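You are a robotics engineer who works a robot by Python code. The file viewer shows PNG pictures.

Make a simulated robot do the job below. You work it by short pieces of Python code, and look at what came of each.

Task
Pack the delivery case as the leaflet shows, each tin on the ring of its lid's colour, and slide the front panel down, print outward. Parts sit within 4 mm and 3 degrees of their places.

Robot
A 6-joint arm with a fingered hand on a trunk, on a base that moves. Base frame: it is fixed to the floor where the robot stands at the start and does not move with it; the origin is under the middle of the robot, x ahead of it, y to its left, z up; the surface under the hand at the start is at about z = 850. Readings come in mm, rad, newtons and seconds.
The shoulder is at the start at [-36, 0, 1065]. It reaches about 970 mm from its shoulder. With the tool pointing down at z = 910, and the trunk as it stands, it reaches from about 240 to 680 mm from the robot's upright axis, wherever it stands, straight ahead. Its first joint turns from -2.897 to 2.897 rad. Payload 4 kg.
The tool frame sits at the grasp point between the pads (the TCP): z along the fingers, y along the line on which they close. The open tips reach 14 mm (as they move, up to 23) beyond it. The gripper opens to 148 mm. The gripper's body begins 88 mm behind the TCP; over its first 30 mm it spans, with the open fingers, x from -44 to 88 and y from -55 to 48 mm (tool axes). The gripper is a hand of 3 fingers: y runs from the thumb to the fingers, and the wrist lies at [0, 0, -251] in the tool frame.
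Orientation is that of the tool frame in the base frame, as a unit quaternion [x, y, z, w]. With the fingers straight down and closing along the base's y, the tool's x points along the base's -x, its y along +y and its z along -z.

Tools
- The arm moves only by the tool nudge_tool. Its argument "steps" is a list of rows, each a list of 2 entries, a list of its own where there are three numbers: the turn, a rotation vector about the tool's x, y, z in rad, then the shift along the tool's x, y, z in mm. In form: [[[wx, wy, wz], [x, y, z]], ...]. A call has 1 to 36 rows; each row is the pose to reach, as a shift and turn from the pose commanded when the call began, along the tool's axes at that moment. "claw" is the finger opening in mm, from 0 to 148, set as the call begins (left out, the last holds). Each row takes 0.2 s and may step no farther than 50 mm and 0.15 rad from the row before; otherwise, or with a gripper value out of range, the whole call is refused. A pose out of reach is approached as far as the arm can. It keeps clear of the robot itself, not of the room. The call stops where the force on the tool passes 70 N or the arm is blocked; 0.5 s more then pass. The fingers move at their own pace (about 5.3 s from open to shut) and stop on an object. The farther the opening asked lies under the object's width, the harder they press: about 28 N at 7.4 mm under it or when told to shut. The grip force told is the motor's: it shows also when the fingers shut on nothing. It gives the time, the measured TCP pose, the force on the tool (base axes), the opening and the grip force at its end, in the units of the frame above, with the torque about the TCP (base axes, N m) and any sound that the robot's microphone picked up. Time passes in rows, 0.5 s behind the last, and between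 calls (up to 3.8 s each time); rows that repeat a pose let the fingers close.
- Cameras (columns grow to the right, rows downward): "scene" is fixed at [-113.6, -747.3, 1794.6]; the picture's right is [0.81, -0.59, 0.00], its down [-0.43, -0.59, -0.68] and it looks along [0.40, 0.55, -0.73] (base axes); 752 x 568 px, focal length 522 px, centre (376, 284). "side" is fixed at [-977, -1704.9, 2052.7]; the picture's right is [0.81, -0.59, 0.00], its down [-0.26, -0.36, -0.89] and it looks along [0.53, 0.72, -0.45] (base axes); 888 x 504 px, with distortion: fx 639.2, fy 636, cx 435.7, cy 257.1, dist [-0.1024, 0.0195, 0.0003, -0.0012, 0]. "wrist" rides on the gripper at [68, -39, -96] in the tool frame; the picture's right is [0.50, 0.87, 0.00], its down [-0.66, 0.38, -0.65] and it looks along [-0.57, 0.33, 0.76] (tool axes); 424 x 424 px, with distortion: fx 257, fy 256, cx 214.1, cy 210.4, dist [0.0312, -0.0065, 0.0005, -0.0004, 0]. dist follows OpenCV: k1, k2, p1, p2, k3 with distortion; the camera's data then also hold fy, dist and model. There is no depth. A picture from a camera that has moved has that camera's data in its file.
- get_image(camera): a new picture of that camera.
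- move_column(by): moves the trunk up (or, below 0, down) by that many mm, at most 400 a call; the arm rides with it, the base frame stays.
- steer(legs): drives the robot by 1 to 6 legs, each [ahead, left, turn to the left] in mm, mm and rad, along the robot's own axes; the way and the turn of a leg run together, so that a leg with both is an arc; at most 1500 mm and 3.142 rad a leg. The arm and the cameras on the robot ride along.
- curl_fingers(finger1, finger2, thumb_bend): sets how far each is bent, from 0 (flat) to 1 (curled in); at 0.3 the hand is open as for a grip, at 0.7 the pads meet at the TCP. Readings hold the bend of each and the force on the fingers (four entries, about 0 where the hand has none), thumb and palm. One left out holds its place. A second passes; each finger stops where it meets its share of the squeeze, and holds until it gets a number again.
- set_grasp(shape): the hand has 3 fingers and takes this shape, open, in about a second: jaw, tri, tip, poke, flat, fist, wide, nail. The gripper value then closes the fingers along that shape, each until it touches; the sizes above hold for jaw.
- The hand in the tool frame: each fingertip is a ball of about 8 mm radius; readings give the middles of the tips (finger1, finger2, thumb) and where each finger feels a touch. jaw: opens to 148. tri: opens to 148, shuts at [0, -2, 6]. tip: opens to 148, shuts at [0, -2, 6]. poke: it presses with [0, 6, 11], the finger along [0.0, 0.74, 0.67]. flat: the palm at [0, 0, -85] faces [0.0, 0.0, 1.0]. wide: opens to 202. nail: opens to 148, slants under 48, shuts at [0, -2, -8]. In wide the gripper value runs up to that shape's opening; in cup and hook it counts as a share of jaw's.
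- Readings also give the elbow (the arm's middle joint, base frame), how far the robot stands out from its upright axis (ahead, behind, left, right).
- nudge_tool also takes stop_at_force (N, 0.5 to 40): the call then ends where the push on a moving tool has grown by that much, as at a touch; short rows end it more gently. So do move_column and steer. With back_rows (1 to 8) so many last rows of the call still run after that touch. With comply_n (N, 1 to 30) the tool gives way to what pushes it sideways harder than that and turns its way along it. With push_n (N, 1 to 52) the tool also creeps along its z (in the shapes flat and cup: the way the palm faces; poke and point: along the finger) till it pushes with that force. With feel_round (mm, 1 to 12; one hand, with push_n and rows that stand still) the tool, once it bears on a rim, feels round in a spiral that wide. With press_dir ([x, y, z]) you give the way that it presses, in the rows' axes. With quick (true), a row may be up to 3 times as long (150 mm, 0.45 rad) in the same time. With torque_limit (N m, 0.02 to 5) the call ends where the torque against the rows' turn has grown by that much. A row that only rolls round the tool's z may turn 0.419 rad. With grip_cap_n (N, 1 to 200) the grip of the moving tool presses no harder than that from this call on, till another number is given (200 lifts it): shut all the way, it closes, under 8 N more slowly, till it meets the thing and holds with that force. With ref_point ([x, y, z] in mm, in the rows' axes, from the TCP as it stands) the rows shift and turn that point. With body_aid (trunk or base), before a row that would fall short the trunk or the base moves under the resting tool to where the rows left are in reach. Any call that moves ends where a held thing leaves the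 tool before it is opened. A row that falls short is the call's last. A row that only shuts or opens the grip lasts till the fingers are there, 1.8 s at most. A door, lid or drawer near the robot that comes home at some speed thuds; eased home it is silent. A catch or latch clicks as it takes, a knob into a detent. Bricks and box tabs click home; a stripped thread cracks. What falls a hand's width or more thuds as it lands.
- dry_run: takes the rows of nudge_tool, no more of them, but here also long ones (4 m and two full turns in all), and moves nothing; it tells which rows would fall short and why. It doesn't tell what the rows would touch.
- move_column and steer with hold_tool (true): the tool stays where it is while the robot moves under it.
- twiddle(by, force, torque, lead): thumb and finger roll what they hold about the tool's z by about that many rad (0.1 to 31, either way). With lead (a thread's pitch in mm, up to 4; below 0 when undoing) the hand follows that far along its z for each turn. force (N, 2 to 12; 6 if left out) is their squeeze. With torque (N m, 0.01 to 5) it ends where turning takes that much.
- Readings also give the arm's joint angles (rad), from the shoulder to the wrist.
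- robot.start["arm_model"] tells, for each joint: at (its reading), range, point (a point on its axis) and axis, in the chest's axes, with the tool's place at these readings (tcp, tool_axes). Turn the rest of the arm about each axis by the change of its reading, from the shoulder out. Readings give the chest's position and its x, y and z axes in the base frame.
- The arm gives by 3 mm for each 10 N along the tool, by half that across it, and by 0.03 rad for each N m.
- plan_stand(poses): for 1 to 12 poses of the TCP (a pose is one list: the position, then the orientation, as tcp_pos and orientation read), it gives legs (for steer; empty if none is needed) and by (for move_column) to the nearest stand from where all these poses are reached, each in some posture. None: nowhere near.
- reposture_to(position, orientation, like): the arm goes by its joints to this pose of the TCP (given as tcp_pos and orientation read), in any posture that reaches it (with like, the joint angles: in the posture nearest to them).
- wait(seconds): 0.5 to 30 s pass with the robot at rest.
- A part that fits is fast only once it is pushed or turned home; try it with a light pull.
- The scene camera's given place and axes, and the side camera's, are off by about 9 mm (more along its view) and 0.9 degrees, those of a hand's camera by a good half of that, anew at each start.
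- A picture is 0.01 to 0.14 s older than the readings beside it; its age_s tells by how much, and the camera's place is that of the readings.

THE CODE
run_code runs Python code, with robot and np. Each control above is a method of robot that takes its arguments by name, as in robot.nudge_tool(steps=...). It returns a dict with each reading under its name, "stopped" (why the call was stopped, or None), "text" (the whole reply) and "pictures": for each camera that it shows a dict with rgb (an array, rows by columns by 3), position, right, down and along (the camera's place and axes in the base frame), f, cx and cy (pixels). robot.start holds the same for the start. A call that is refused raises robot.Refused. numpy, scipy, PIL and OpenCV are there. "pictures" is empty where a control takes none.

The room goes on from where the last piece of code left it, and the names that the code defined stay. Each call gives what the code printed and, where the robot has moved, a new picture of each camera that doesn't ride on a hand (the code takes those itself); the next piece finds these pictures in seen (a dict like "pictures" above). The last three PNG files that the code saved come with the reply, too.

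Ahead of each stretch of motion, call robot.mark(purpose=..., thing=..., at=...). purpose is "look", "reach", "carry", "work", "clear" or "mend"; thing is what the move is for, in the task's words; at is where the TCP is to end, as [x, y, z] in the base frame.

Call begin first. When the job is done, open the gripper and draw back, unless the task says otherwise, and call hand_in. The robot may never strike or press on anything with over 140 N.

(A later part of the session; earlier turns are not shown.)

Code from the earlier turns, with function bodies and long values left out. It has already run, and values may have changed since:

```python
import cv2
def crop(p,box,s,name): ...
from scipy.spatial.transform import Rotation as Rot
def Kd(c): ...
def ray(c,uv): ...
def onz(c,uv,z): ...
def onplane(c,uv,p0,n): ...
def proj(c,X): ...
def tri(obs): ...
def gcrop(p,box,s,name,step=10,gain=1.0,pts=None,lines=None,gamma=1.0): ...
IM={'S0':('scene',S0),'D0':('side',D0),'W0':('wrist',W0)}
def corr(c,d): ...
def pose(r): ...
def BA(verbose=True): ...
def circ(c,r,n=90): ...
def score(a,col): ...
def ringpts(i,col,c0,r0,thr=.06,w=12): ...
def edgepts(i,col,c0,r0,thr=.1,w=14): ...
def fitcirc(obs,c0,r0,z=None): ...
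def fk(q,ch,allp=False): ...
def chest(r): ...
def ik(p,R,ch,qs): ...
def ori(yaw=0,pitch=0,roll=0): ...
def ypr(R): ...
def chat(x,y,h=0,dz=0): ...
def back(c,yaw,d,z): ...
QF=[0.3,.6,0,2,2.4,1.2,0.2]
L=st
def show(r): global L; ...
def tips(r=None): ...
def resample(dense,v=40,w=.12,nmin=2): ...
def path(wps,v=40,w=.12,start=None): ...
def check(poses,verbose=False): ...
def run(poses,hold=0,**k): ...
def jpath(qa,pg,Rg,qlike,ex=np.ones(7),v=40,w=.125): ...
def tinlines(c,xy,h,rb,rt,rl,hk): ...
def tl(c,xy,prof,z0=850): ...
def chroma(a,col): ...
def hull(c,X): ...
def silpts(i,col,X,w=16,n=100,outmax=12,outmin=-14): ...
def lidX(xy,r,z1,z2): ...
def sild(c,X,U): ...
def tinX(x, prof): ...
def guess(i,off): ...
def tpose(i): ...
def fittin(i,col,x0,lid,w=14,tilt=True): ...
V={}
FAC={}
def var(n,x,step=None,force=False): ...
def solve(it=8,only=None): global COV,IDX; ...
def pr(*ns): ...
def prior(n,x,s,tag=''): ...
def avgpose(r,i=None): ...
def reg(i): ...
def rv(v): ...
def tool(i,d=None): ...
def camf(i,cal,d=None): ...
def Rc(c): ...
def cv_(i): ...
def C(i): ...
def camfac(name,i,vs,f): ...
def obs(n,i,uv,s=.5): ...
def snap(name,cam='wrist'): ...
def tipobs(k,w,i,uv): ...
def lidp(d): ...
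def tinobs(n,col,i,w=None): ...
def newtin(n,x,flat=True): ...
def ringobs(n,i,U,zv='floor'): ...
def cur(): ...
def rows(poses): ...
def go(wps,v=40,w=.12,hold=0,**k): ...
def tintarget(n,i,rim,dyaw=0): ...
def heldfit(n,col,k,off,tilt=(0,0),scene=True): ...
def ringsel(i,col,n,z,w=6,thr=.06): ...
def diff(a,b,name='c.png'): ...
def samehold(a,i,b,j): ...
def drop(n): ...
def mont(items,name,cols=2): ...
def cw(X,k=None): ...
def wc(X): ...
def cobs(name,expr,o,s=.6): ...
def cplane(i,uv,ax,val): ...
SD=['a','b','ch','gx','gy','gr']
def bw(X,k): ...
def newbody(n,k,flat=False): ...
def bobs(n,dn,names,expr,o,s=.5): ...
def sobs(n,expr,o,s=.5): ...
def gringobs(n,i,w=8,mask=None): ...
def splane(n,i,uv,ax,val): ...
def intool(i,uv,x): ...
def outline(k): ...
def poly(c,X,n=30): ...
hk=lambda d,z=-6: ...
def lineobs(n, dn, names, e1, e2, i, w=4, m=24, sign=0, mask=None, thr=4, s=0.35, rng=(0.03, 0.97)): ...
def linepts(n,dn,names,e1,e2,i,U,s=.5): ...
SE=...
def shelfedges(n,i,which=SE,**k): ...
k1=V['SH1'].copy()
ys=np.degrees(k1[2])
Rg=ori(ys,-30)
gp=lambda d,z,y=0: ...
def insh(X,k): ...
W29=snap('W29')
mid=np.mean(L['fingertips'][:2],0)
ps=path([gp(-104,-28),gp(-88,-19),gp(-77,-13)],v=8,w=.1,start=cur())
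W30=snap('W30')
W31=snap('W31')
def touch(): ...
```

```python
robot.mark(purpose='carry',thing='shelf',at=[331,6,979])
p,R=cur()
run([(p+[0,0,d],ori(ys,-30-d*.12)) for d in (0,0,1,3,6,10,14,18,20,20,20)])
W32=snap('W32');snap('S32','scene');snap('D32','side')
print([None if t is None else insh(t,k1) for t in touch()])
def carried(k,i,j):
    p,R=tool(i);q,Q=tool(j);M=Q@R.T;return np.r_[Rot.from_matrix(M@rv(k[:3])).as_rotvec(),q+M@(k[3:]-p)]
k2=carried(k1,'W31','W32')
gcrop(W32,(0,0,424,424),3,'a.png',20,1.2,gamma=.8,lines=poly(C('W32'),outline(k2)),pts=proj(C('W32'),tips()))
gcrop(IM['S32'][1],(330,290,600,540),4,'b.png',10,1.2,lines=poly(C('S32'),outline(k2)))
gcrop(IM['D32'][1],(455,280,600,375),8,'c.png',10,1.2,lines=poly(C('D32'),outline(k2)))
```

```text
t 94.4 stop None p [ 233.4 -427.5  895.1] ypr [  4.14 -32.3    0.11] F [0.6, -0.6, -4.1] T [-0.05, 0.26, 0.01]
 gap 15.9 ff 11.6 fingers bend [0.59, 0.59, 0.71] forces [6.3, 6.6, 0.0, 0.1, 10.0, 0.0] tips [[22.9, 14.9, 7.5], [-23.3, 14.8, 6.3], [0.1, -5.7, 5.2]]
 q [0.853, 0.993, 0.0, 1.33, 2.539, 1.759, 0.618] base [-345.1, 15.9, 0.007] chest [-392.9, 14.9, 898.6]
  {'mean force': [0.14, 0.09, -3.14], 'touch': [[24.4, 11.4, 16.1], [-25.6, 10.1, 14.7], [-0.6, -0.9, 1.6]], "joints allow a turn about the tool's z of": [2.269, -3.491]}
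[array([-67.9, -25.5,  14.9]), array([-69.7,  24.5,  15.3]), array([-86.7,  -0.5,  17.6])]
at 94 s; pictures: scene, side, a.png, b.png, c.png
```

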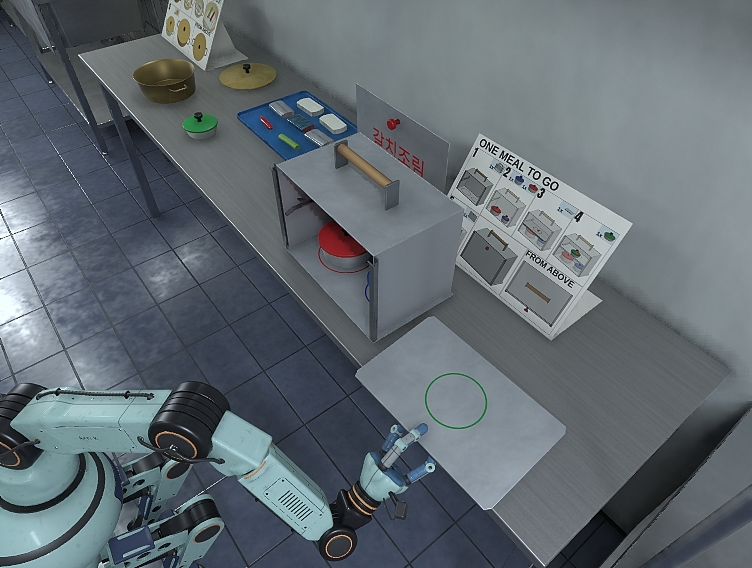

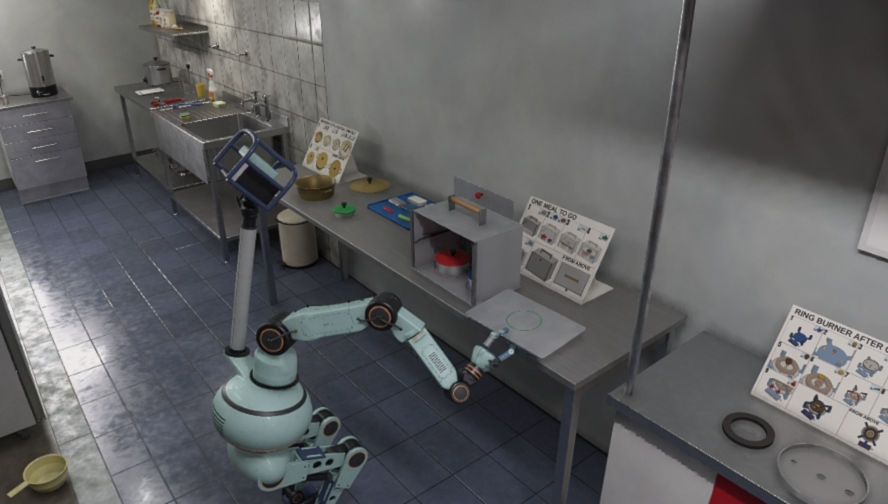

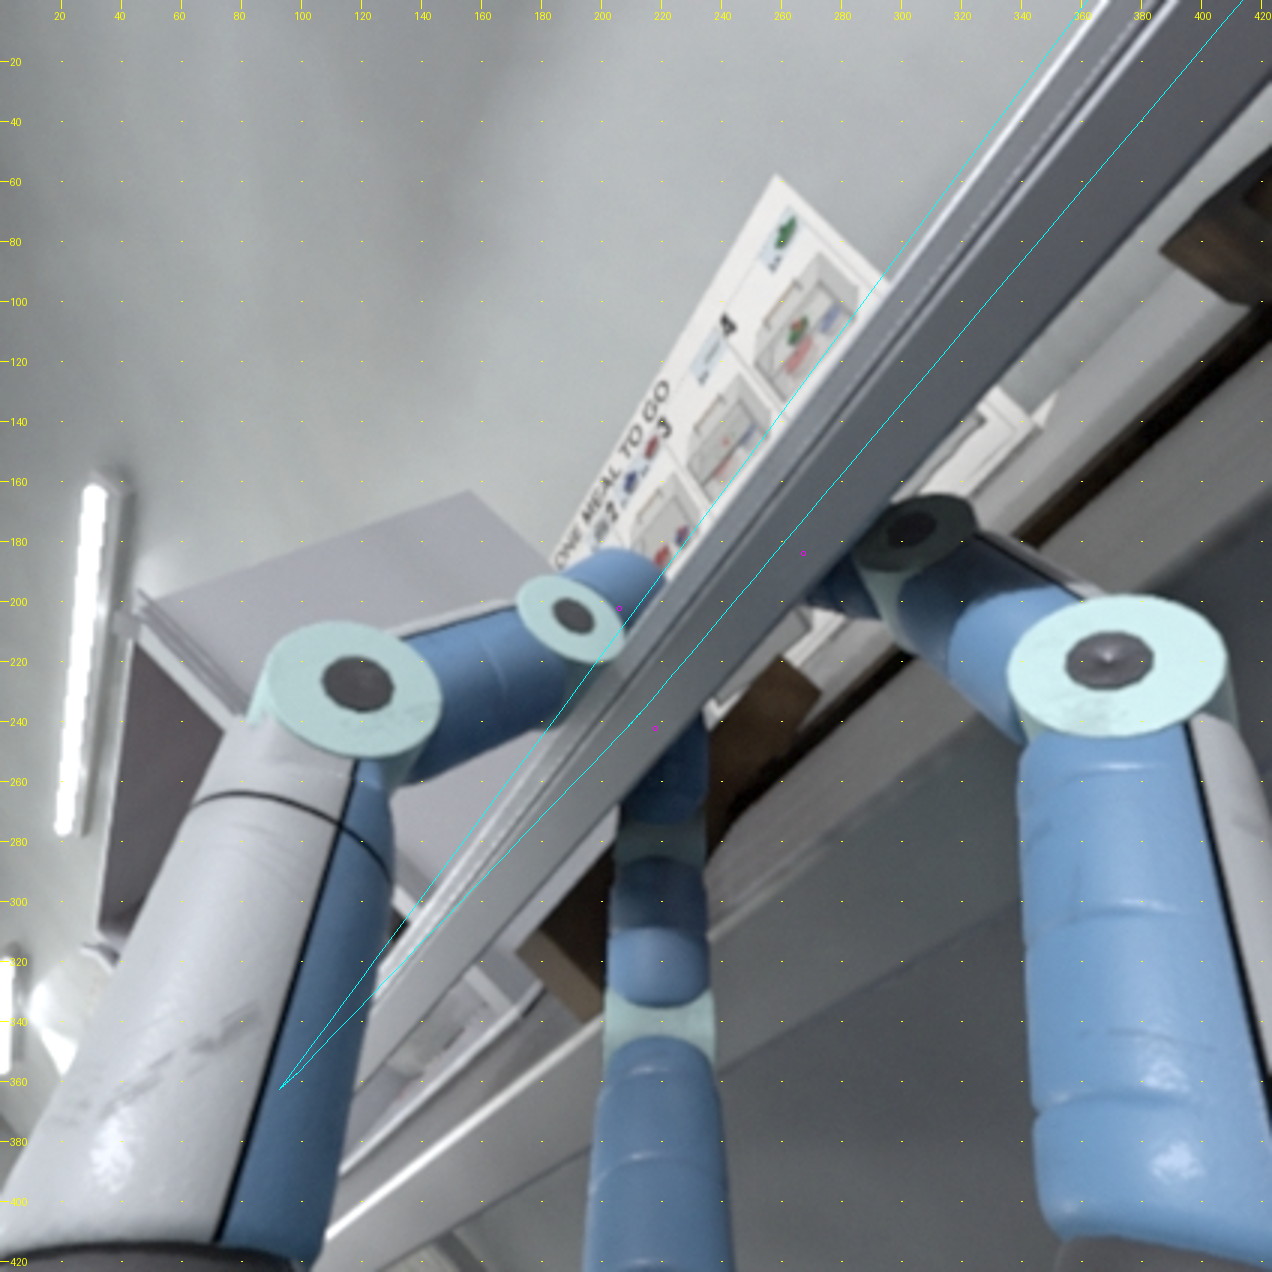

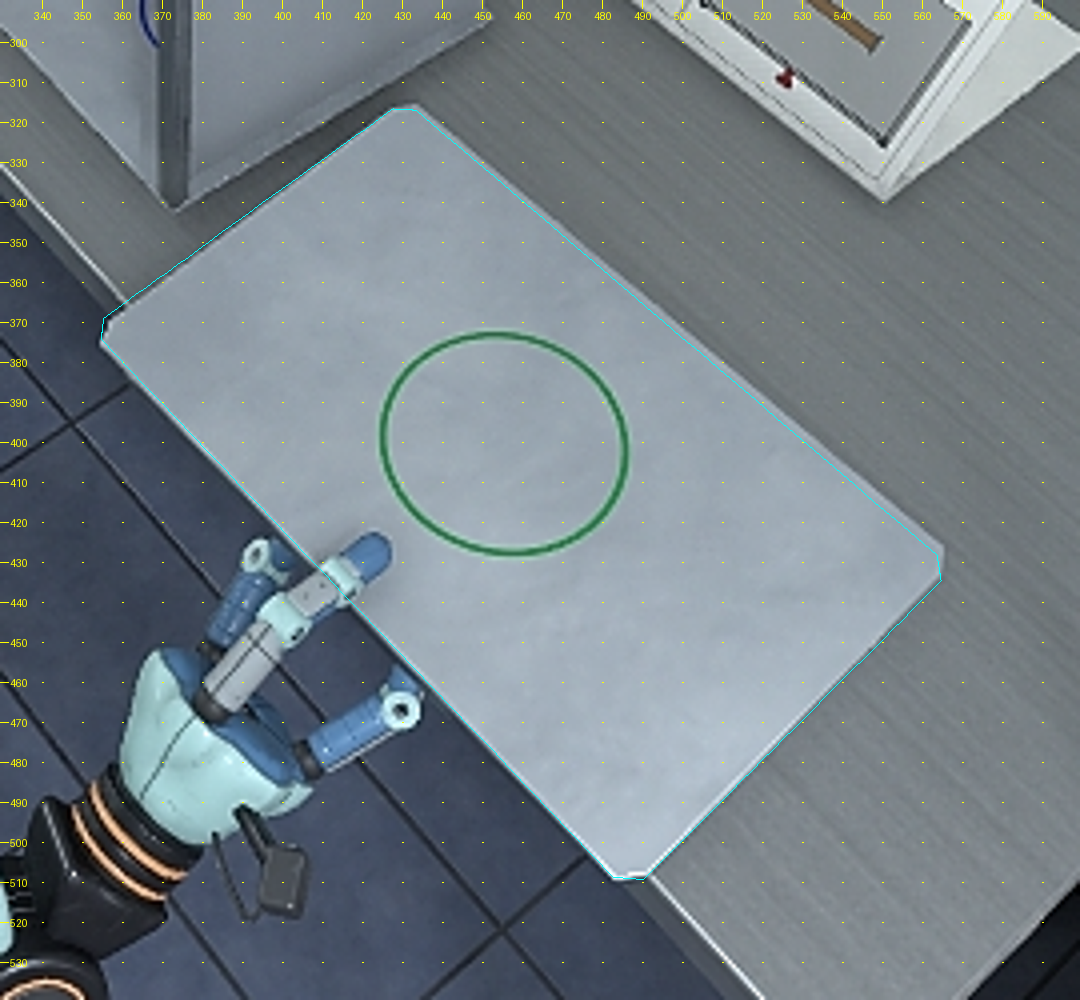

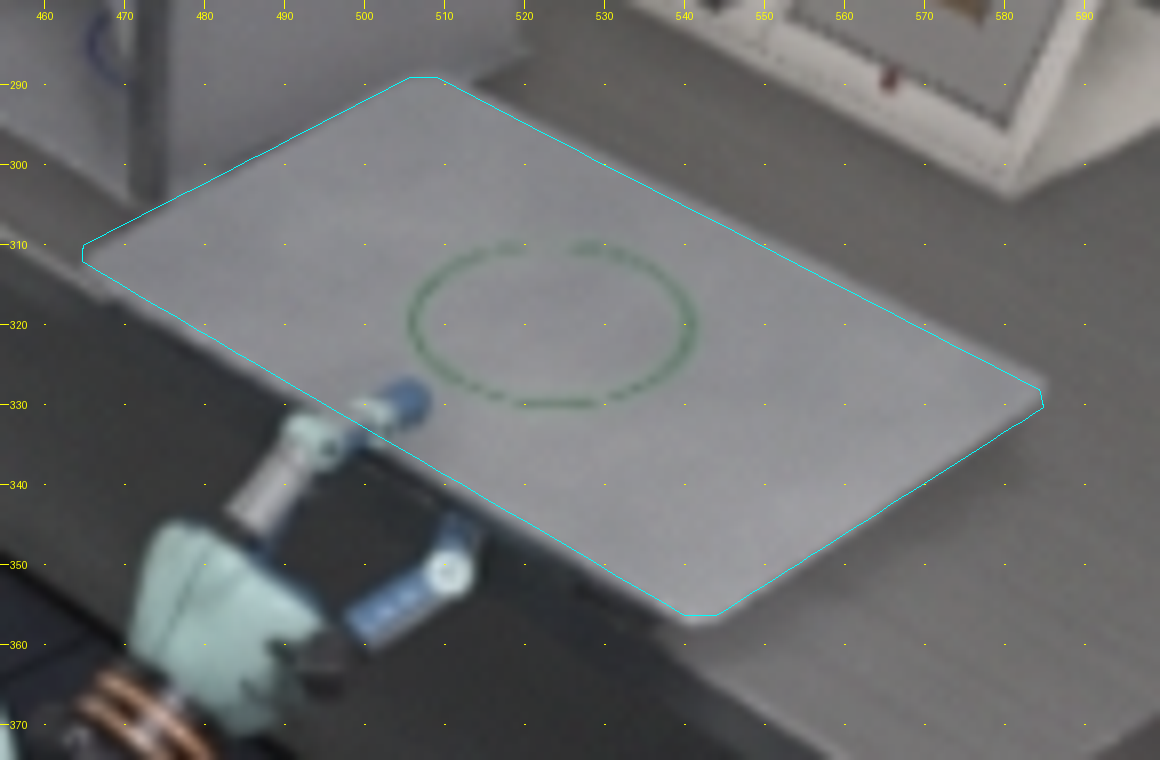

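```python
SE2={'front':('(-a,b-ch,-1.5)','(-a,-b+ch,-1.5)'),'right':('(-a+ch,-b,-1.5)','(a-ch,-b,-1.5)'),'back':SE['back'],'left':SE['left']}
def shfit(n,k,guess_,edges=SE2,side=True,wmask=lambda u:u[1]<185 or 245<u[1]<300):
    newbody(n,guess_);out={}
    for w in(4,2.5):
        gringobs(n,'S'+k)
        out['S']=np.concatenate([lineobs(n,'sd',SD,*SE2[e],'S'+k,w=w,m=30) for e in edges])
        if side: out['D']=np.concatenate([lineobs(n,'sd',SD,*SE2[e],'D'+k,w=w,m=20,thr=2.5,s=.45) for e in edges if e in('back','left')])
        solve(only=[n])
    return out
o=shfit('SH2','32',k2)
linepts('SH2','sd',SD,*SE['front'],'W32',[(365,0),(297.5,93),(226,187),(170,263),(140,304)],1.)
solve(only=['SH2','TW32']);pr('SH2','TW32');print(np.degrees(V['SH2'][:3]))
def inhand(n,i):
    p,R=tool(i);return R.T@(V[n][3:]-p),R.T@rv(V[n][:3])
def toolfor(h,c,Rb): R=Rb@h[1].T;return np.array(c)-R@h[0],R
H=inhand('SH2','W32');print(H[0],[insh(t,V['SH2']) for t in touch()])
gcrop(IM['S32'][1],(330,290,600,540),4,'b.png',10,1.2,lines=poly(C('S32'),outline(V['SH2'])),pts=o['S'])
Rc_=rv([0,0,V['case'][2]])
ch=chest(L)
for d in[(0,0),(-30,330),(-30,370),(0,370)]:
  print(d)
  for c_ in ([(300,-420,985),(250,-420,985),(190,-420,985)] if d==(0,0) else [(160,-420+d[1],985),cw([-130,0,985]),cw([0,0,983]),cw([121,0,983])]):
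    a,b=toolfor(H,c_,Rc_);print(np.round(a),np.round(ypr(b),1),*ik(a,b,(ch[0]+[d[0],d[1],0],ch[1]),L['joint angles']))
  if d[1]:
    for n,p_,o_ in [('preg',back(V['G0'],50,90,910),(50,0)),('green',back(V['G0'],50,5,905),(50,0)),('green',back(V['G0'],45,5,905),(45,0)),('gout',(220,5,1045),(0,0)),('gin',(415,5,1040),(0,0))]:
      print(n,*ik(np.array(p_),ori(*o_),(ch[0]+[d[0],d[1],0],ch[1]),QF))
```

```text
S32 ring pts 90
cost 7.9
S32 ring pts 90
cost 7.2
cost 20.7
SH2 [-0.01, -0.08, 0.08, 322.88, -419.68, 902.3] +- [0.0, 0.0, 0.0, 0.34, 0.27, 0.54]
TW32 [-0.0, -0.0, -0.0, 0.15, 0.0, -0.82] +- [0.0, 0.0, 0.0, 0.7, 0.7, 0.65]
[-0.505 -4.516  4.345]
[-1.515 40.464 79.574] [array([-69.8, -25.6,  -4.2]), array([-71.5,  24.4,  -3.1]), array([-88.3,  -0.6,   0.2])]
(0, 0)
[ 211. -423.  984.] [  0.6 -27.8   0.8] [0.911 0.721 0.    1.563 2.504 1.658 0.658] 0.0
[ 161. -423.  984.] [  0.6 -27.8   0.8] [0.983 0.678 0.    1.69  2.454 1.756 0.647] 0.0
[ 101. -423.  984.] [  0.6 -27.8   0.8] [1.079 0.643 0.    1.815 2.379 1.866 0.635] 0.0
(-30, 330)
[ 71. -93. 984.] [  0.6 -27.8   0.8] [1.079 0.643 0.    1.815 2.379 1.866 0.635] 0.0
[ 79.  -1. 984.] [  0.6 -27.8   0.8] [0.96  0.506 0.    2.082 2.43  1.917 0.489] 0.0
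[209.   2. 982.] [  0.6 -27.8   0.8] [0.753 0.604 0.    1.771 2.599 1.671 0.511] 0.0
[330.   4. 982.] [  0.6 -27.8   0.8] [0.618 0.769 0.    1.358 2.685 1.402 0.537] 0.0
preg [-0.449  0.583  0.     1.547  2.547  0.823  0.317] 0.0
green [-0.504  0.791  0.     1.144  2.488  0.635  0.428] 0.0
green [-0.537  0.775  0.     1.185  2.698  0.612  0.245] 0.0
gout [0.832 0.271 0.    1.748 2.184 1.055 0.863] 0.0
gin [0.601 0.673 0.    0.987 2.088 0.673 1.102] 0.0
(-30, 370)
[ 71. -53. 984.] [  0.6 -27.8   0.8] [1.079 0.643 0.    1.815 2.379 1.866 0.635] 0.0
[ 79.  -1. 984.] [  0.6 -27.8   0.8] [1.01  0.564 0.    1.966 2.409 1.891 0.552] 0.0
[209.   2. 982.] [  0.6 -27.8   0.8] [0.808 0.663 0.    1.659 2.566 1.646 0.573] 0.0
[330.   4. 982.] [  0.6 -27.8   0.8] [0.67  0.834 0.    1.232 2.646 1.369 0.606] 0.0
preg [-0.382  0.543  0.     1.617  2.486  0.88   0.355] 0.0
green [-0.447  0.734  0.     1.25   2.453  0.707  0.446] 0.0
green [-0.481  0.716  0.     1.294  2.644  0.68   0.284] 0.0
gout [0.887 0.348 0.    1.638 2.13  1.078 0.927] 0.0
gin [0.654 0.77  0.    0.813 1.971 0.686 1.249] 0.0
(0, 370)
[ 71. -53. 984.] [  0.6 -27.8   0.8] [1.131 0.632 0.    1.867 2.336 1.918 0.629] 0.0
[ 79.  -1. 984.] [  0.6 -27.8   0.8] [1.065 0.553 0.    2.021 2.36  1.944 0.543] 0.0
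[209.   2. 982.] [  0.6 -27.8   0.8] [0.848 0.633 0.    1.743 2.537 1.707 0.567] 0.0
[330.   4. 982.] [  0.6 -27.8   0.8] [0.7   0.781 0.    1.358 2.633 1.445 0.594] 0.0
preg [-0.404  0.49   0.     1.732  2.539  0.92   0.29 ] 0.0
green [-0.469  0.668  0.     1.391  2.532  0.755  0.354] 0.0
green [-0.504  0.654  0.     1.429  2.715  0.736  0.205] 0.0
gout [0.934 0.308 0.    1.718 2.116 1.136 0.914] 0.0
gin [0.682 0.673 0.    1.007 2.056 0.753 1.134] 0.0
at 94 s; pictures: b.png
```

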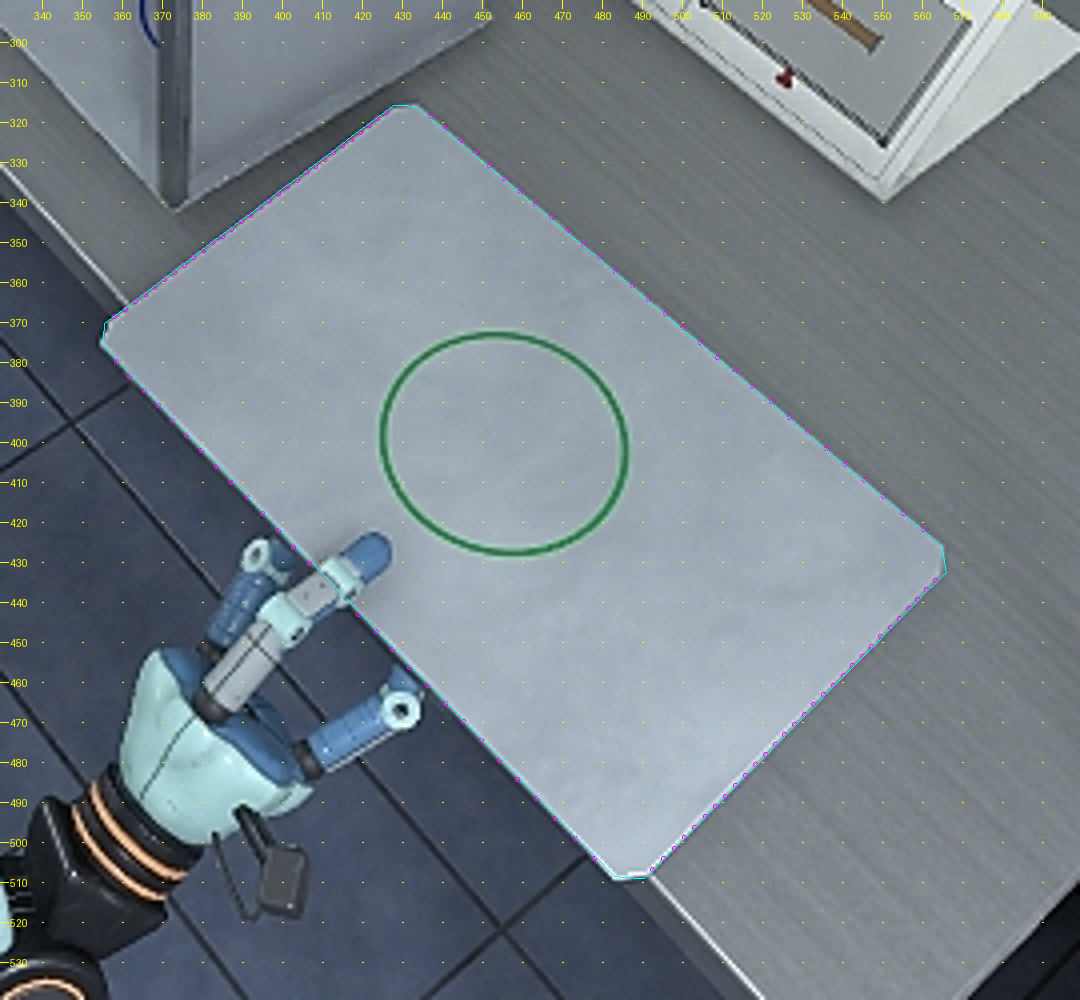

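```python
go([toolfor(H,(280,-420,950),rv([0,-.04,.05])),toolfor(H,(158,-420,985),Rc_)],v=24,w=.04)
W33=snap('W33');snap('S33','scene');snap('D33','side')
o=shfit('SH3','33',carried(V['SH2'],'W32','W33'));pr('SH3');print(np.degrees(V['SH3'][:3]),inhand('SH3','W33')[0])
gcrop(W33,(0,0,424,424),2,'a.png',20,1.2,gamma=.8,lines=poly(C('W33'),outline(carried(V['SH2'],'W32','W33'))))
```

```text
rows 11 ikerr 0.0 qmin [0.859 0.631 0.    1.354 2.333 1.759 0.619] qmax [1.135 0.973 0.    1.87  2.535 1.922 0.631]
t 97.0 stop None p [  68.5 -422.2  984.5] ypr [  0.96 -27.84   0.65] F [0.2, -0.5, -3.6] T [0.0, 0.24, -0.01]
 gap 15.6 ff 11.9 fingers bend [0.59, 0.59, 0.71] forces [6.6, 6.7, 0.0, 0.0, 10.3, 0.0] tips [[22.9, 14.9, 7.5], [-23.3, 14.8, 6.3], [0.1, -5.7, 5.2]]
 q [1.134, 0.63, 0.0, 1.871, 2.332, 1.923, 0.628] base [-345.1, 15.9, 0.007] chest [-392.8, 14.9, 898.6]
  {'touch': [[24.2, 10.6, 15.3], [-25.1, 9.6, 15.4], [0.2, -1.0, 2.3]], "joints allow a turn about the tool's z of": [2.269, -3.491]}
S33 ring pts 90
cost 9.2
S33 ring pts 90
cost 9.4
SH3 [-0.0, -0.01, 0.02, 157.69, -417.82, 984.48] +- [0.0, 0.01, 0.0, 0.43, 0.46, 1.25]
[-0.017 -0.728  1.404] [-2.548 41.409 78.953]
at 97 s; pictures: scene, side, a.png
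```

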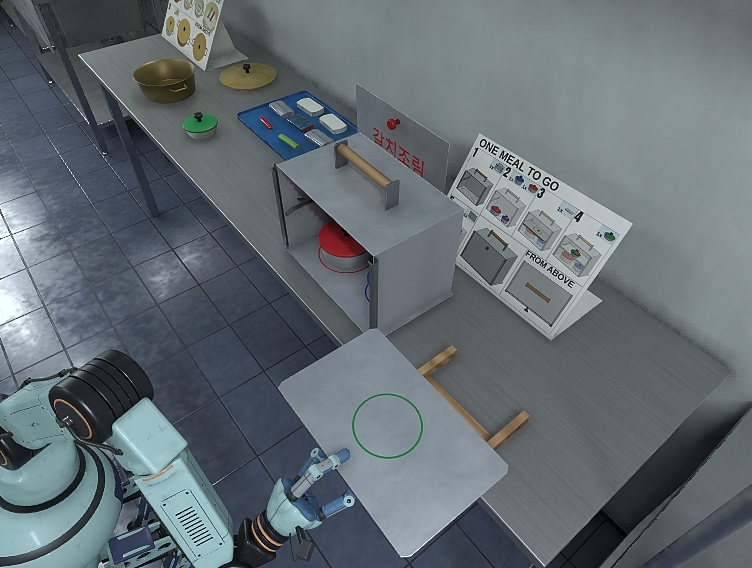

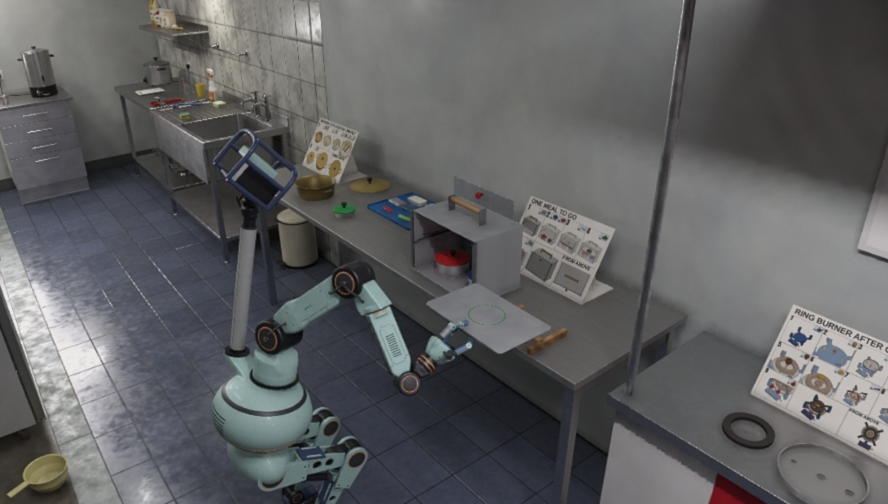

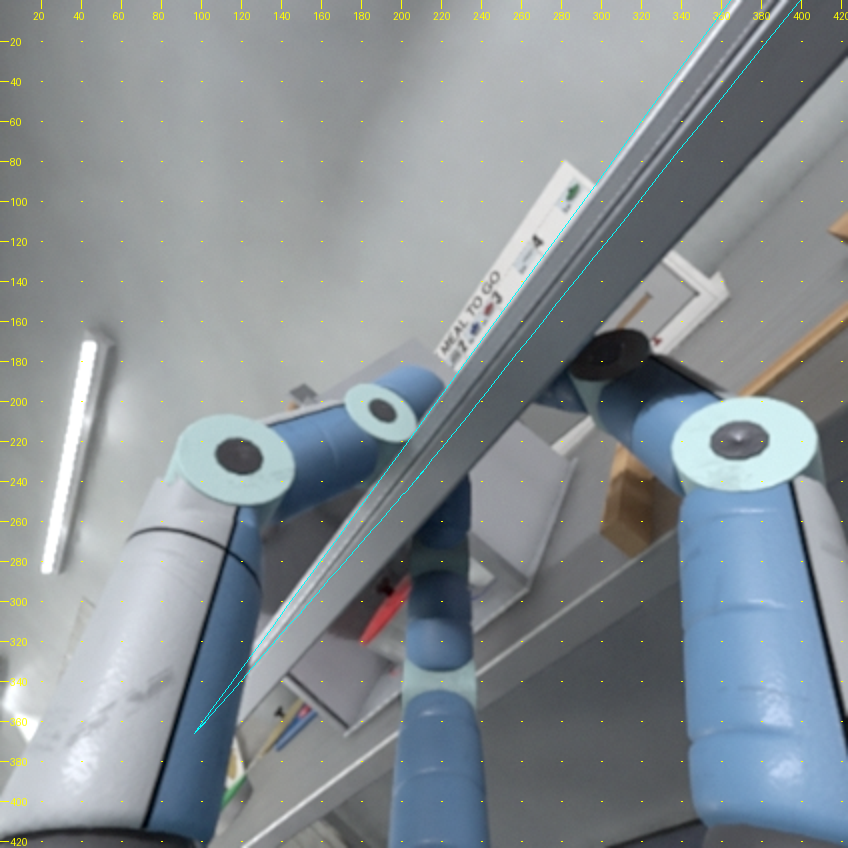

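```python
show(robot.steer(legs=[[-14,365,0]]));assert not L['stopped']
W34=snap('W34');snap('S34','scene');snap('D34','side')
o=shfit('SH4','34',carried(V['SH3'],'W33','W34'));pr('SH4');print(np.degrees(V['SH4'][:3]),inhand('SH4','W34')[0],wc(V['SH4'][3:]))
gcrop(W34,(0,0,424,424),2,'a.png',20,1.2,gamma=.8,lines=poly(C('W34'),outline(carried(V['SH2'],'W32','W34'))))
gcrop(IM['S34'][1],(190,190,410,400),5,'b.png',10,1.2,lines=poly(C('S34'),outline(V['SH4'])),pts=o['S'])
```

```text
t 100.8 stop None p [ 53.1 -51.7 984. ] ypr [  0.98 -27.91   0.82] F [0.1, 0.0, -2.8] T [-0.04, 0.22, 0.02]
 gap 15.6 ff 11.5 fingers bend [0.59, 0.59, 0.71] forces [6.5, 6.7, 0.1, 0.0, 10.3, 0.0] tips [[22.9, 14.9, 7.5], [-23.3, 14.8, 6.3], [0.1, -5.7, 5.2]]
 q [1.134, 0.63, 0.0, 1.871, 2.332, 1.923, 0.628] base [-361.7, 388.0, 0.012] chest [-410.6, 383.3, 899.1]
  {'touch': [[24.3, 11.0, 16.2], [-24.4, 10.3, 14.9], [-0.4, -1.0, 2.1]]}
S34 ring pts 90
cost 6.7
S34 ring pts 90
cost 7.0
SH4 [-0.0, -0.0, 0.03, 140.48, -47.84, 986.83] +- [0.0, 0.01, 0.0, 0.51, 1.31, 1.53]
[-0.006 -0.185  1.479] [-2.061 38.994 79.114] [-158.366  -49.335  986.831]
at 101 s; pictures: scene, side, a.png, b.png
```

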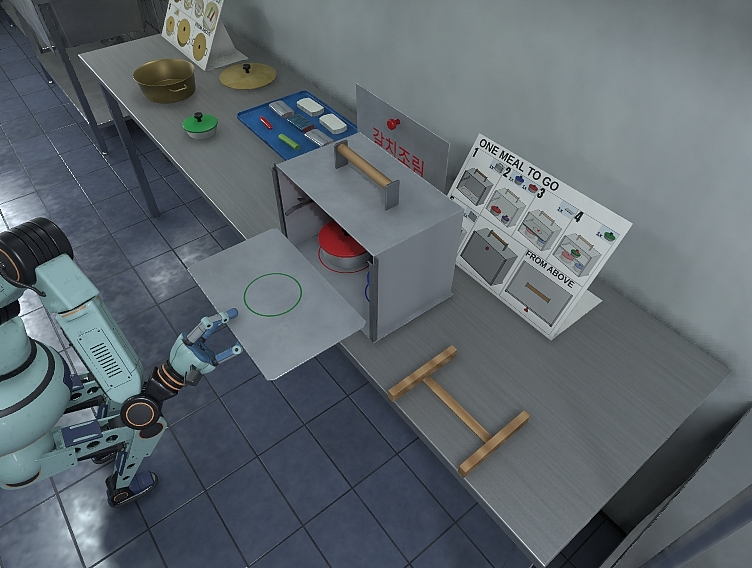

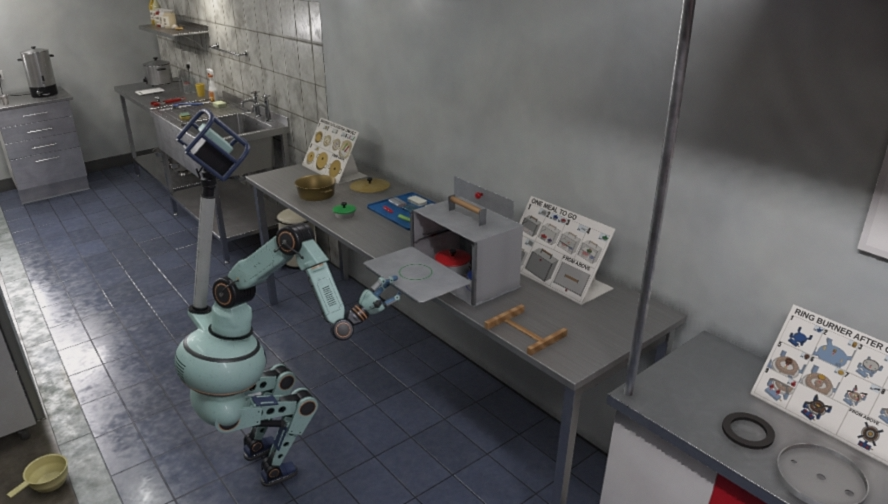

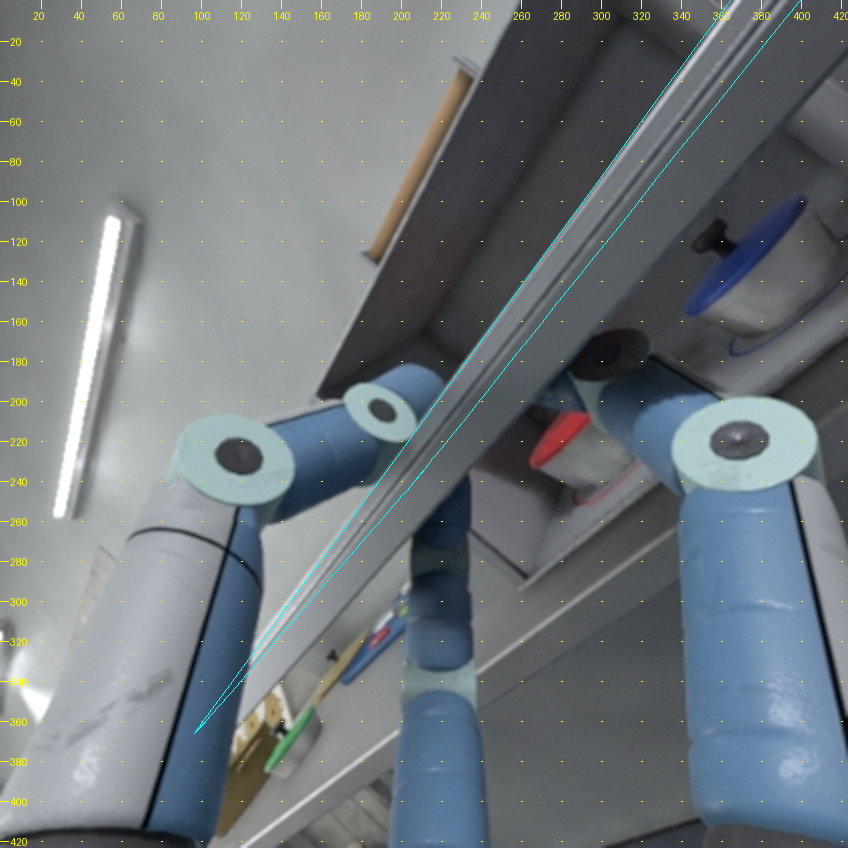

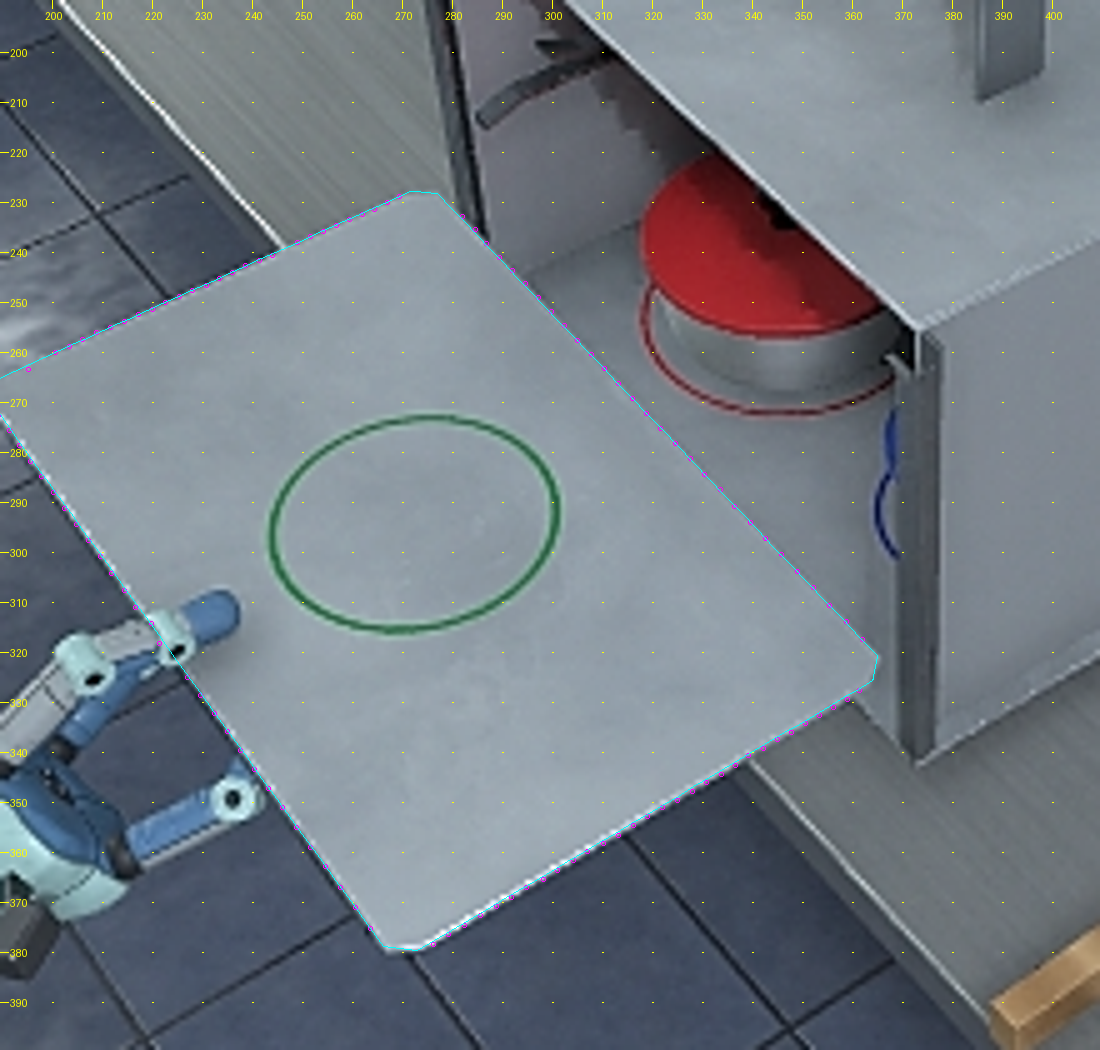

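```python
def samebody(a,i,b,j,sp=.3,sr=.002):
    def f(x,d,y,e):
        p,R=tool(i,d);q,Q=tool(j,e)
        return np.r_[(R.T@(x[3:]-p)-Q.T@(y[3:]-q))/sp,cv2.Rodrigues((R.T@rv(x[:3])).T@(Q.T@rv(y[:3])))[0].ravel()/sr]
    FAC['same',a,b]=([a,'T'+i,b,'T'+j],f,False)
samebody('SH2','W32','SH3','W33',.5,.004);samebody('SH3','W33','SH4','W34')
FE=[(366.5,0),(298.3,93),(226,187),(170,263),(140,304)]
linepts('SH4','sd',SD,*SE['front'],'W34',FE,1.)
solve(only=['SH2','SH3','SH4','TW32','TW33','TW34']);pr('SH4','TW34');print(np.degrees(V['SH4'][:3]),wc(V['SH4'][3:]))
H=inhand('SH4','W34')
go([toolfor(H,cw([-140,-8,985]),Rc_),toolfor(H,cw([-123,0,984.5]),Rc_)],v=18,w=.04)
W35=snap('W35');snap('S35','scene');snap('D35','side')
o=shfit('SH5','35',carried(V['SH4'],'W34','W35'));print(np.degrees(V['SH5'][:3]),wc(V['SH5'][3:]))
samebody('SH4','W34','SH5','W35');tinobs('R12','r','W35')
solve(only=['SH2','SH3','SH4','SH5','TW32','TW33','TW34','TW35']);pr('SH5','TW35');print(np.degrees(V['SH5'][:3]),wc(V['SH5'][3:]));print(wc(outline(V['SH5'])))
def caselines(c):
    hw,dep,zt,hp,xf,t,zr=V['cd'];fl=V['floor'][0];Ls=[]
    for X in ([(0,hw,fl),(0,hw,zt),(0,-hw,zt),(0,-hw,fl)],[(dep,hw,fl),(dep,hw,zt),(dep,-hw,zt),(dep,-hw,fl),(dep,hw,fl)],[(xf,hp,fl),(xf,-hp,fl)],[(0,hw+t,zr),(0,-hw-t,zr)],[(0,hw,zt),(dep,hw,zt)],[(0,hw,fl),(dep,hw,fl)]): Ls+=poly(c,cw(X))
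    return Ls
gcrop(W35,(0,0,424,424),3,'a.png',20,1.2,gamma=.8,lines=poly(C('W35'),outline(V['SH5']))+caselines(C('W35')))
gcrop(IM['S35'][1],(190,170,410,380),5,'b.png',10,1.2,lines=poly(C('S35'),outline(V['SH5'])))
```

```text
cost 48.7
SH4 [0.0, -0.0, 0.03, 140.7, -47.35, 986.2] +- [0.0, 0.0, 0.0, 0.27, 0.48, 0.52]
TW34 [-0.0, -0.0, 0.0, -0.33, 0.33, 0.13] +- [0.0, 0.0, 0.0, 0.5, 0.54, 0.56]
[ 0.116 -0.262  1.524] [-158.138  -48.854  986.204]
rows 6 ikerr 0.0 qmin [1.02  0.561 0.    1.892 2.334 1.899 0.545] qmax [1.125 0.62  0.    1.986 2.399 1.929 0.616]
t 102.5 stop None p [ 87.1  -1.4 983.6] ypr [  0.68 -27.37   0.84] F [0.6, 0.7, -2.8] T [-0.04, 0.29, 0.02]
 gap 15.6 ff 12.2 fingers bend [0.59, 0.59, 0.71] forces [6.4, 6.7, 0.1, 0.0, 10.3, 0.0] tips [[22.9, 14.9, 7.5], [-23.3, 14.8, 6.3], [0.1, -5.7, 5.2]]
 q [1.021, 0.562, 0.0, 1.976, 2.395, 1.895, 0.55] base [-361.7, 388.1, 0.012] chest [-410.7, 383.8, 899.1]
  {'touch': [[23.5, 11.5, 16.4], [-25.7, 9.9, 14.7], [-0.5, -0.7, 2.4]], "joints allow a turn about the tool's z of": [2.443, -3.491]}
S35 ring pts 90
cost 6.4
S35 ring pts 90
cost 6.5
[0.013 0.053 1.353] [-123.772    0.393  984.671]
cost 100.0
SH5 [0.0, 0.0, 0.02, 174.59, 4.09, 982.97] +- [0.0, 0.0, 0.0, 0.27, 0.43, 0.42]
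TW35 [-0.0, 0.0, 0.0, -0.67, 0.88, -1.44] +- [0.0, 0.0, 0.0, 0.47, 0.43, 0.34]
[0.141 0.065 1.38 ] [-123.157    1.849  982.971]
[[-233.622  172.712  983.515]
 [-224.809  181.574  983.527]
 [ -22.505  182.137  983.304]
 [ -13.643  173.324  983.272]
 [ -12.692 -169.014  982.428]
 [ -21.505 -177.876  982.415]
 [-223.809 -178.438  982.638]
 [-232.671 -169.625  982.67 ]
 [-233.622  172.712  983.515]]
at 102 s; pictures: scene, side, a.png, b.png
```

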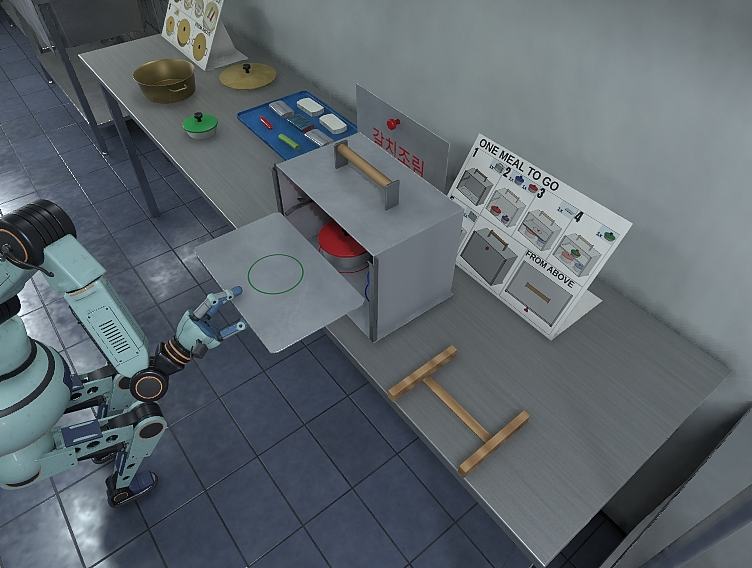

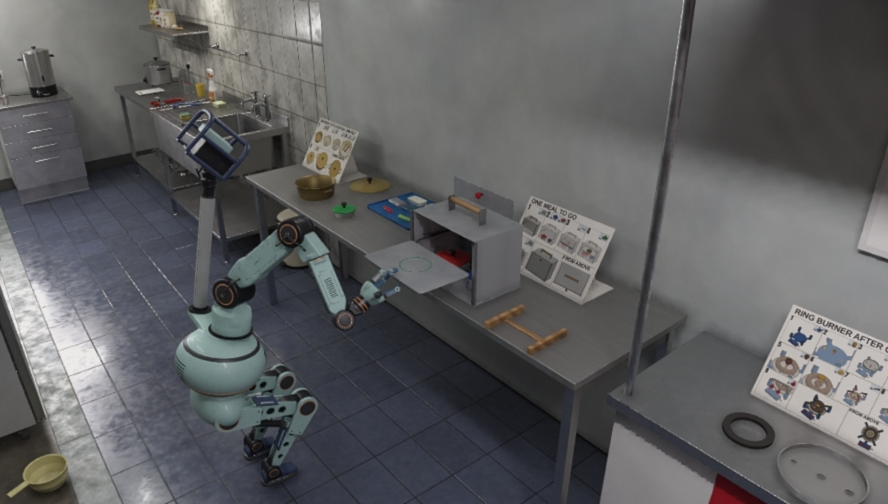

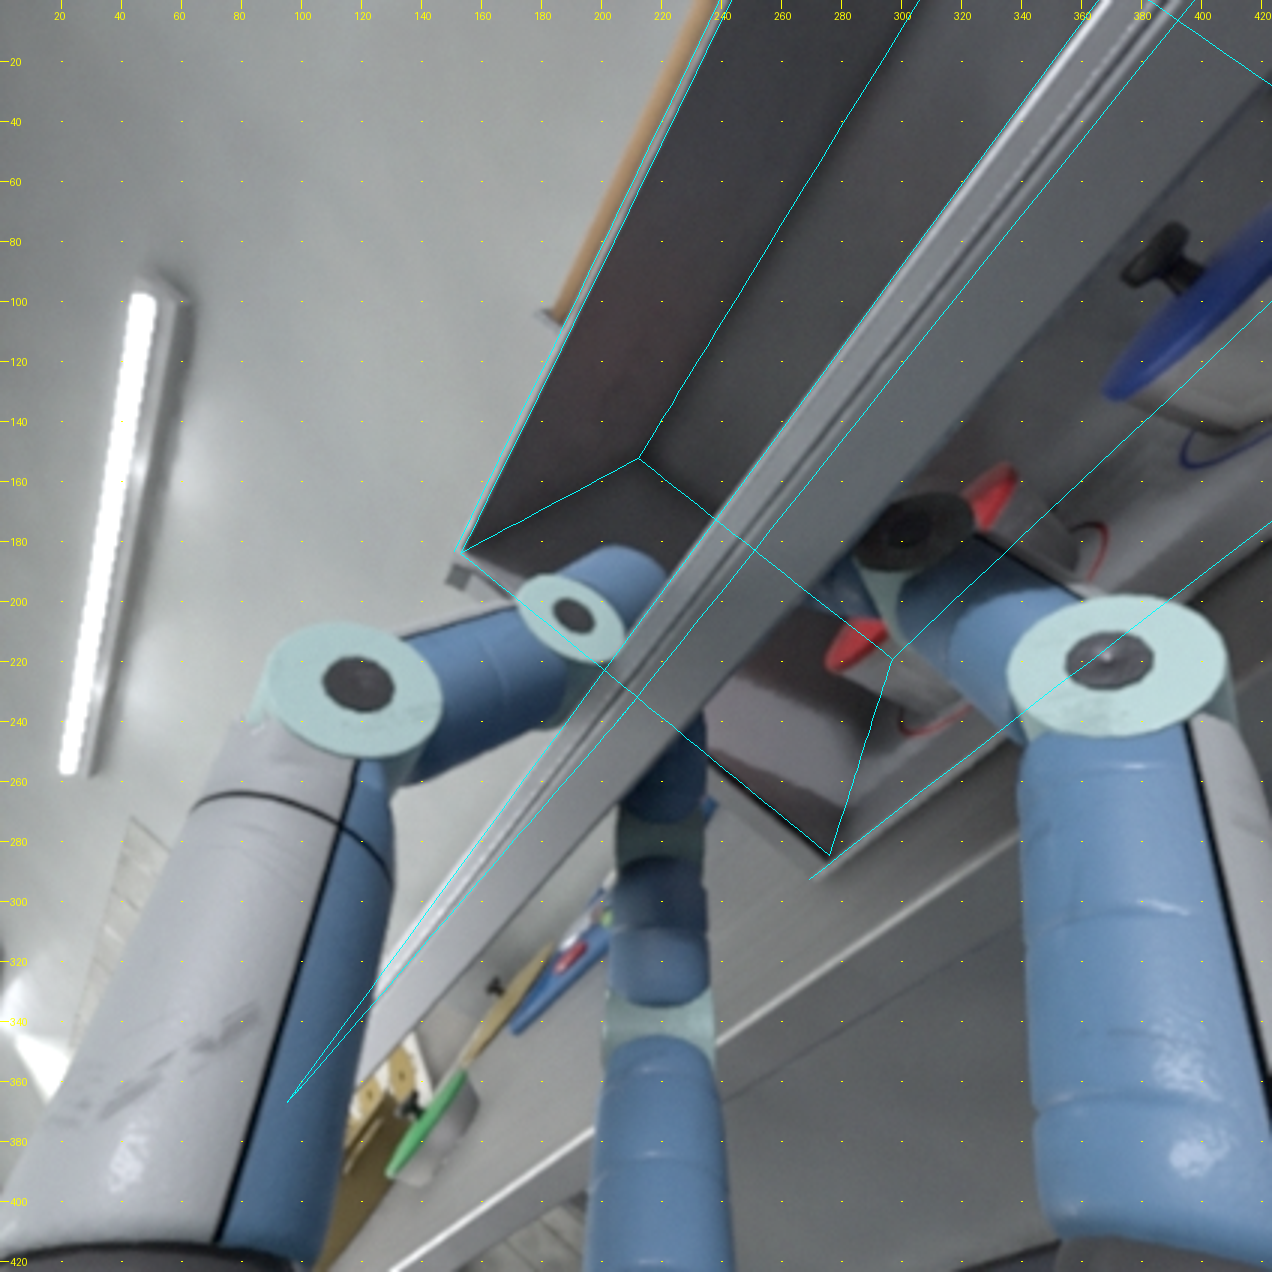

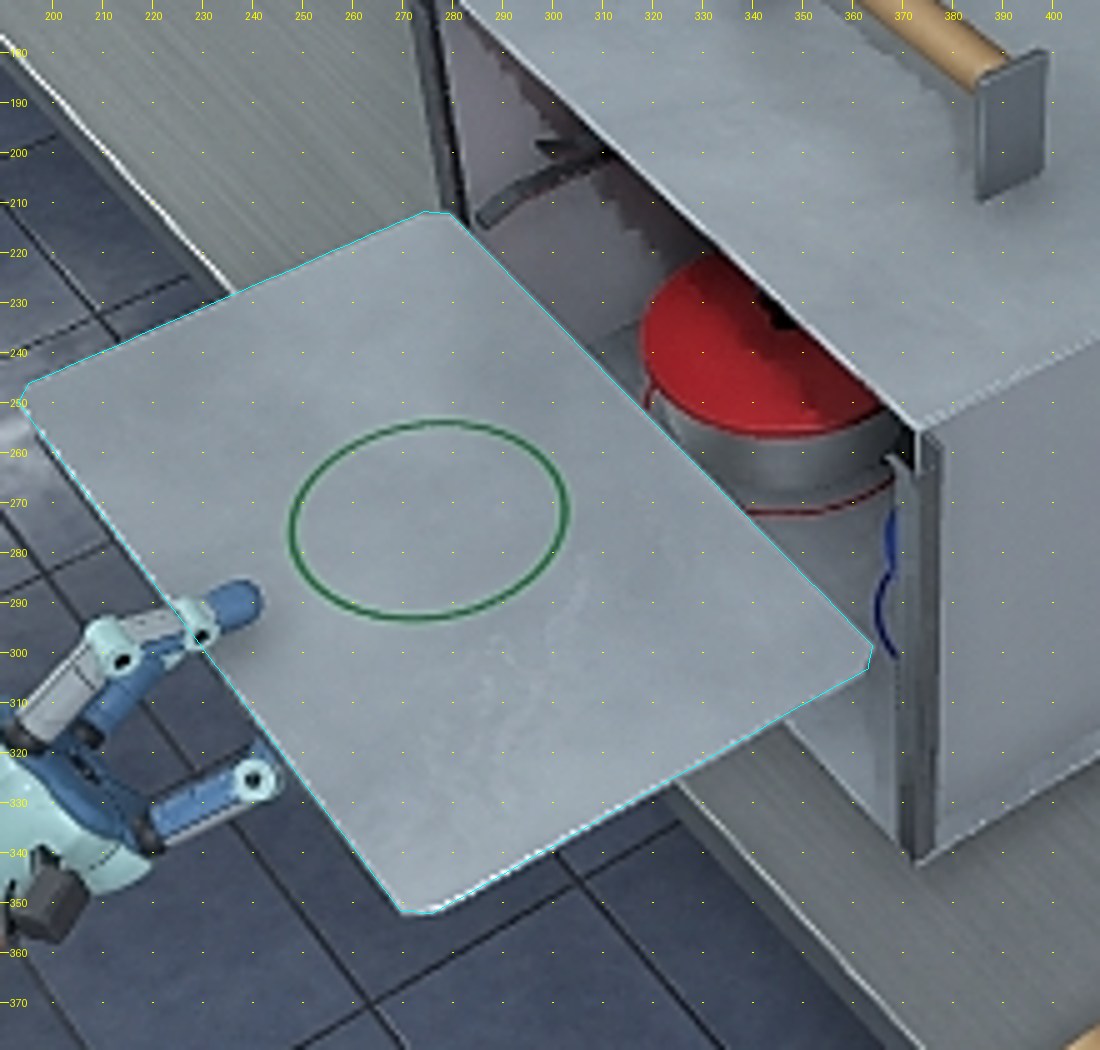

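```python
H=inhand('SH5','W35')
ps=[toolfor(H,cw([x_,.5,983]),Rc_) for x_ in [-121,-118,-114,-110,-106,-102,-98]+list(range(-93,-12,5))]
check(ps);run(ps,stop_at_force=5)
W36=snap('W36');snap('S36','scene');snap('D36','side')
k6=carried(V['SH5'],'W35','W36');print(wc(k6[3:]),np.degrees(k6[:3]))
gcrop(W36,(0,0,424,424),2,'a.png',20,1.2,gamma=.8,lines=poly(C('W36'),outline(k6))+caselines(C('W36')))
gcrop(IM['S36'][1],(210,150,410,350),5,'b.png',10,1.2,lines=poly(C('S36'),outline(k6)))
```

```text
rows 24 ikerr 0.0 qmin [0.844 0.565 0.    1.732 2.399 1.692 0.543] qmax [1.017 0.636 0.    1.975 2.538 1.895 0.565]
t 107.7 stop None p [196.9  -0.4 982.7] ypr [  0.49 -27.59   0.65] F [-0.4, -0.1, -2.3] T [-0.03, 0.26, 0.0]
 gap 15.5 ff 12.0 fingers bend [0.59, 0.6, 0.71] forces [6.2, 7.0, 0.2, 0.0, 10.3, 0.0] tips [[22.9, 14.9, 7.5], [-23.3, 14.8, 6.3], [0.1, -5.7, 5.2]]
 q [0.846, 0.637, 0.0, 1.723, 2.541, 1.689, 0.571] base [-361.7, 388.1, 0.012] chest [-410.6, 383.8, 899.1]
  {'touch': [[23.8, 10.0, 15.4], [-25.1, 10.2, 14.9], [-0.6, -0.6, 1.8]], "joints allow a turn about the tool's z of": [2.443, -3.491]}
[-12.536  -1.162 984.614] [ 0.032 -0.194  1.104]
at 108 s; pictures: scene, side, a.png, b.png
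```

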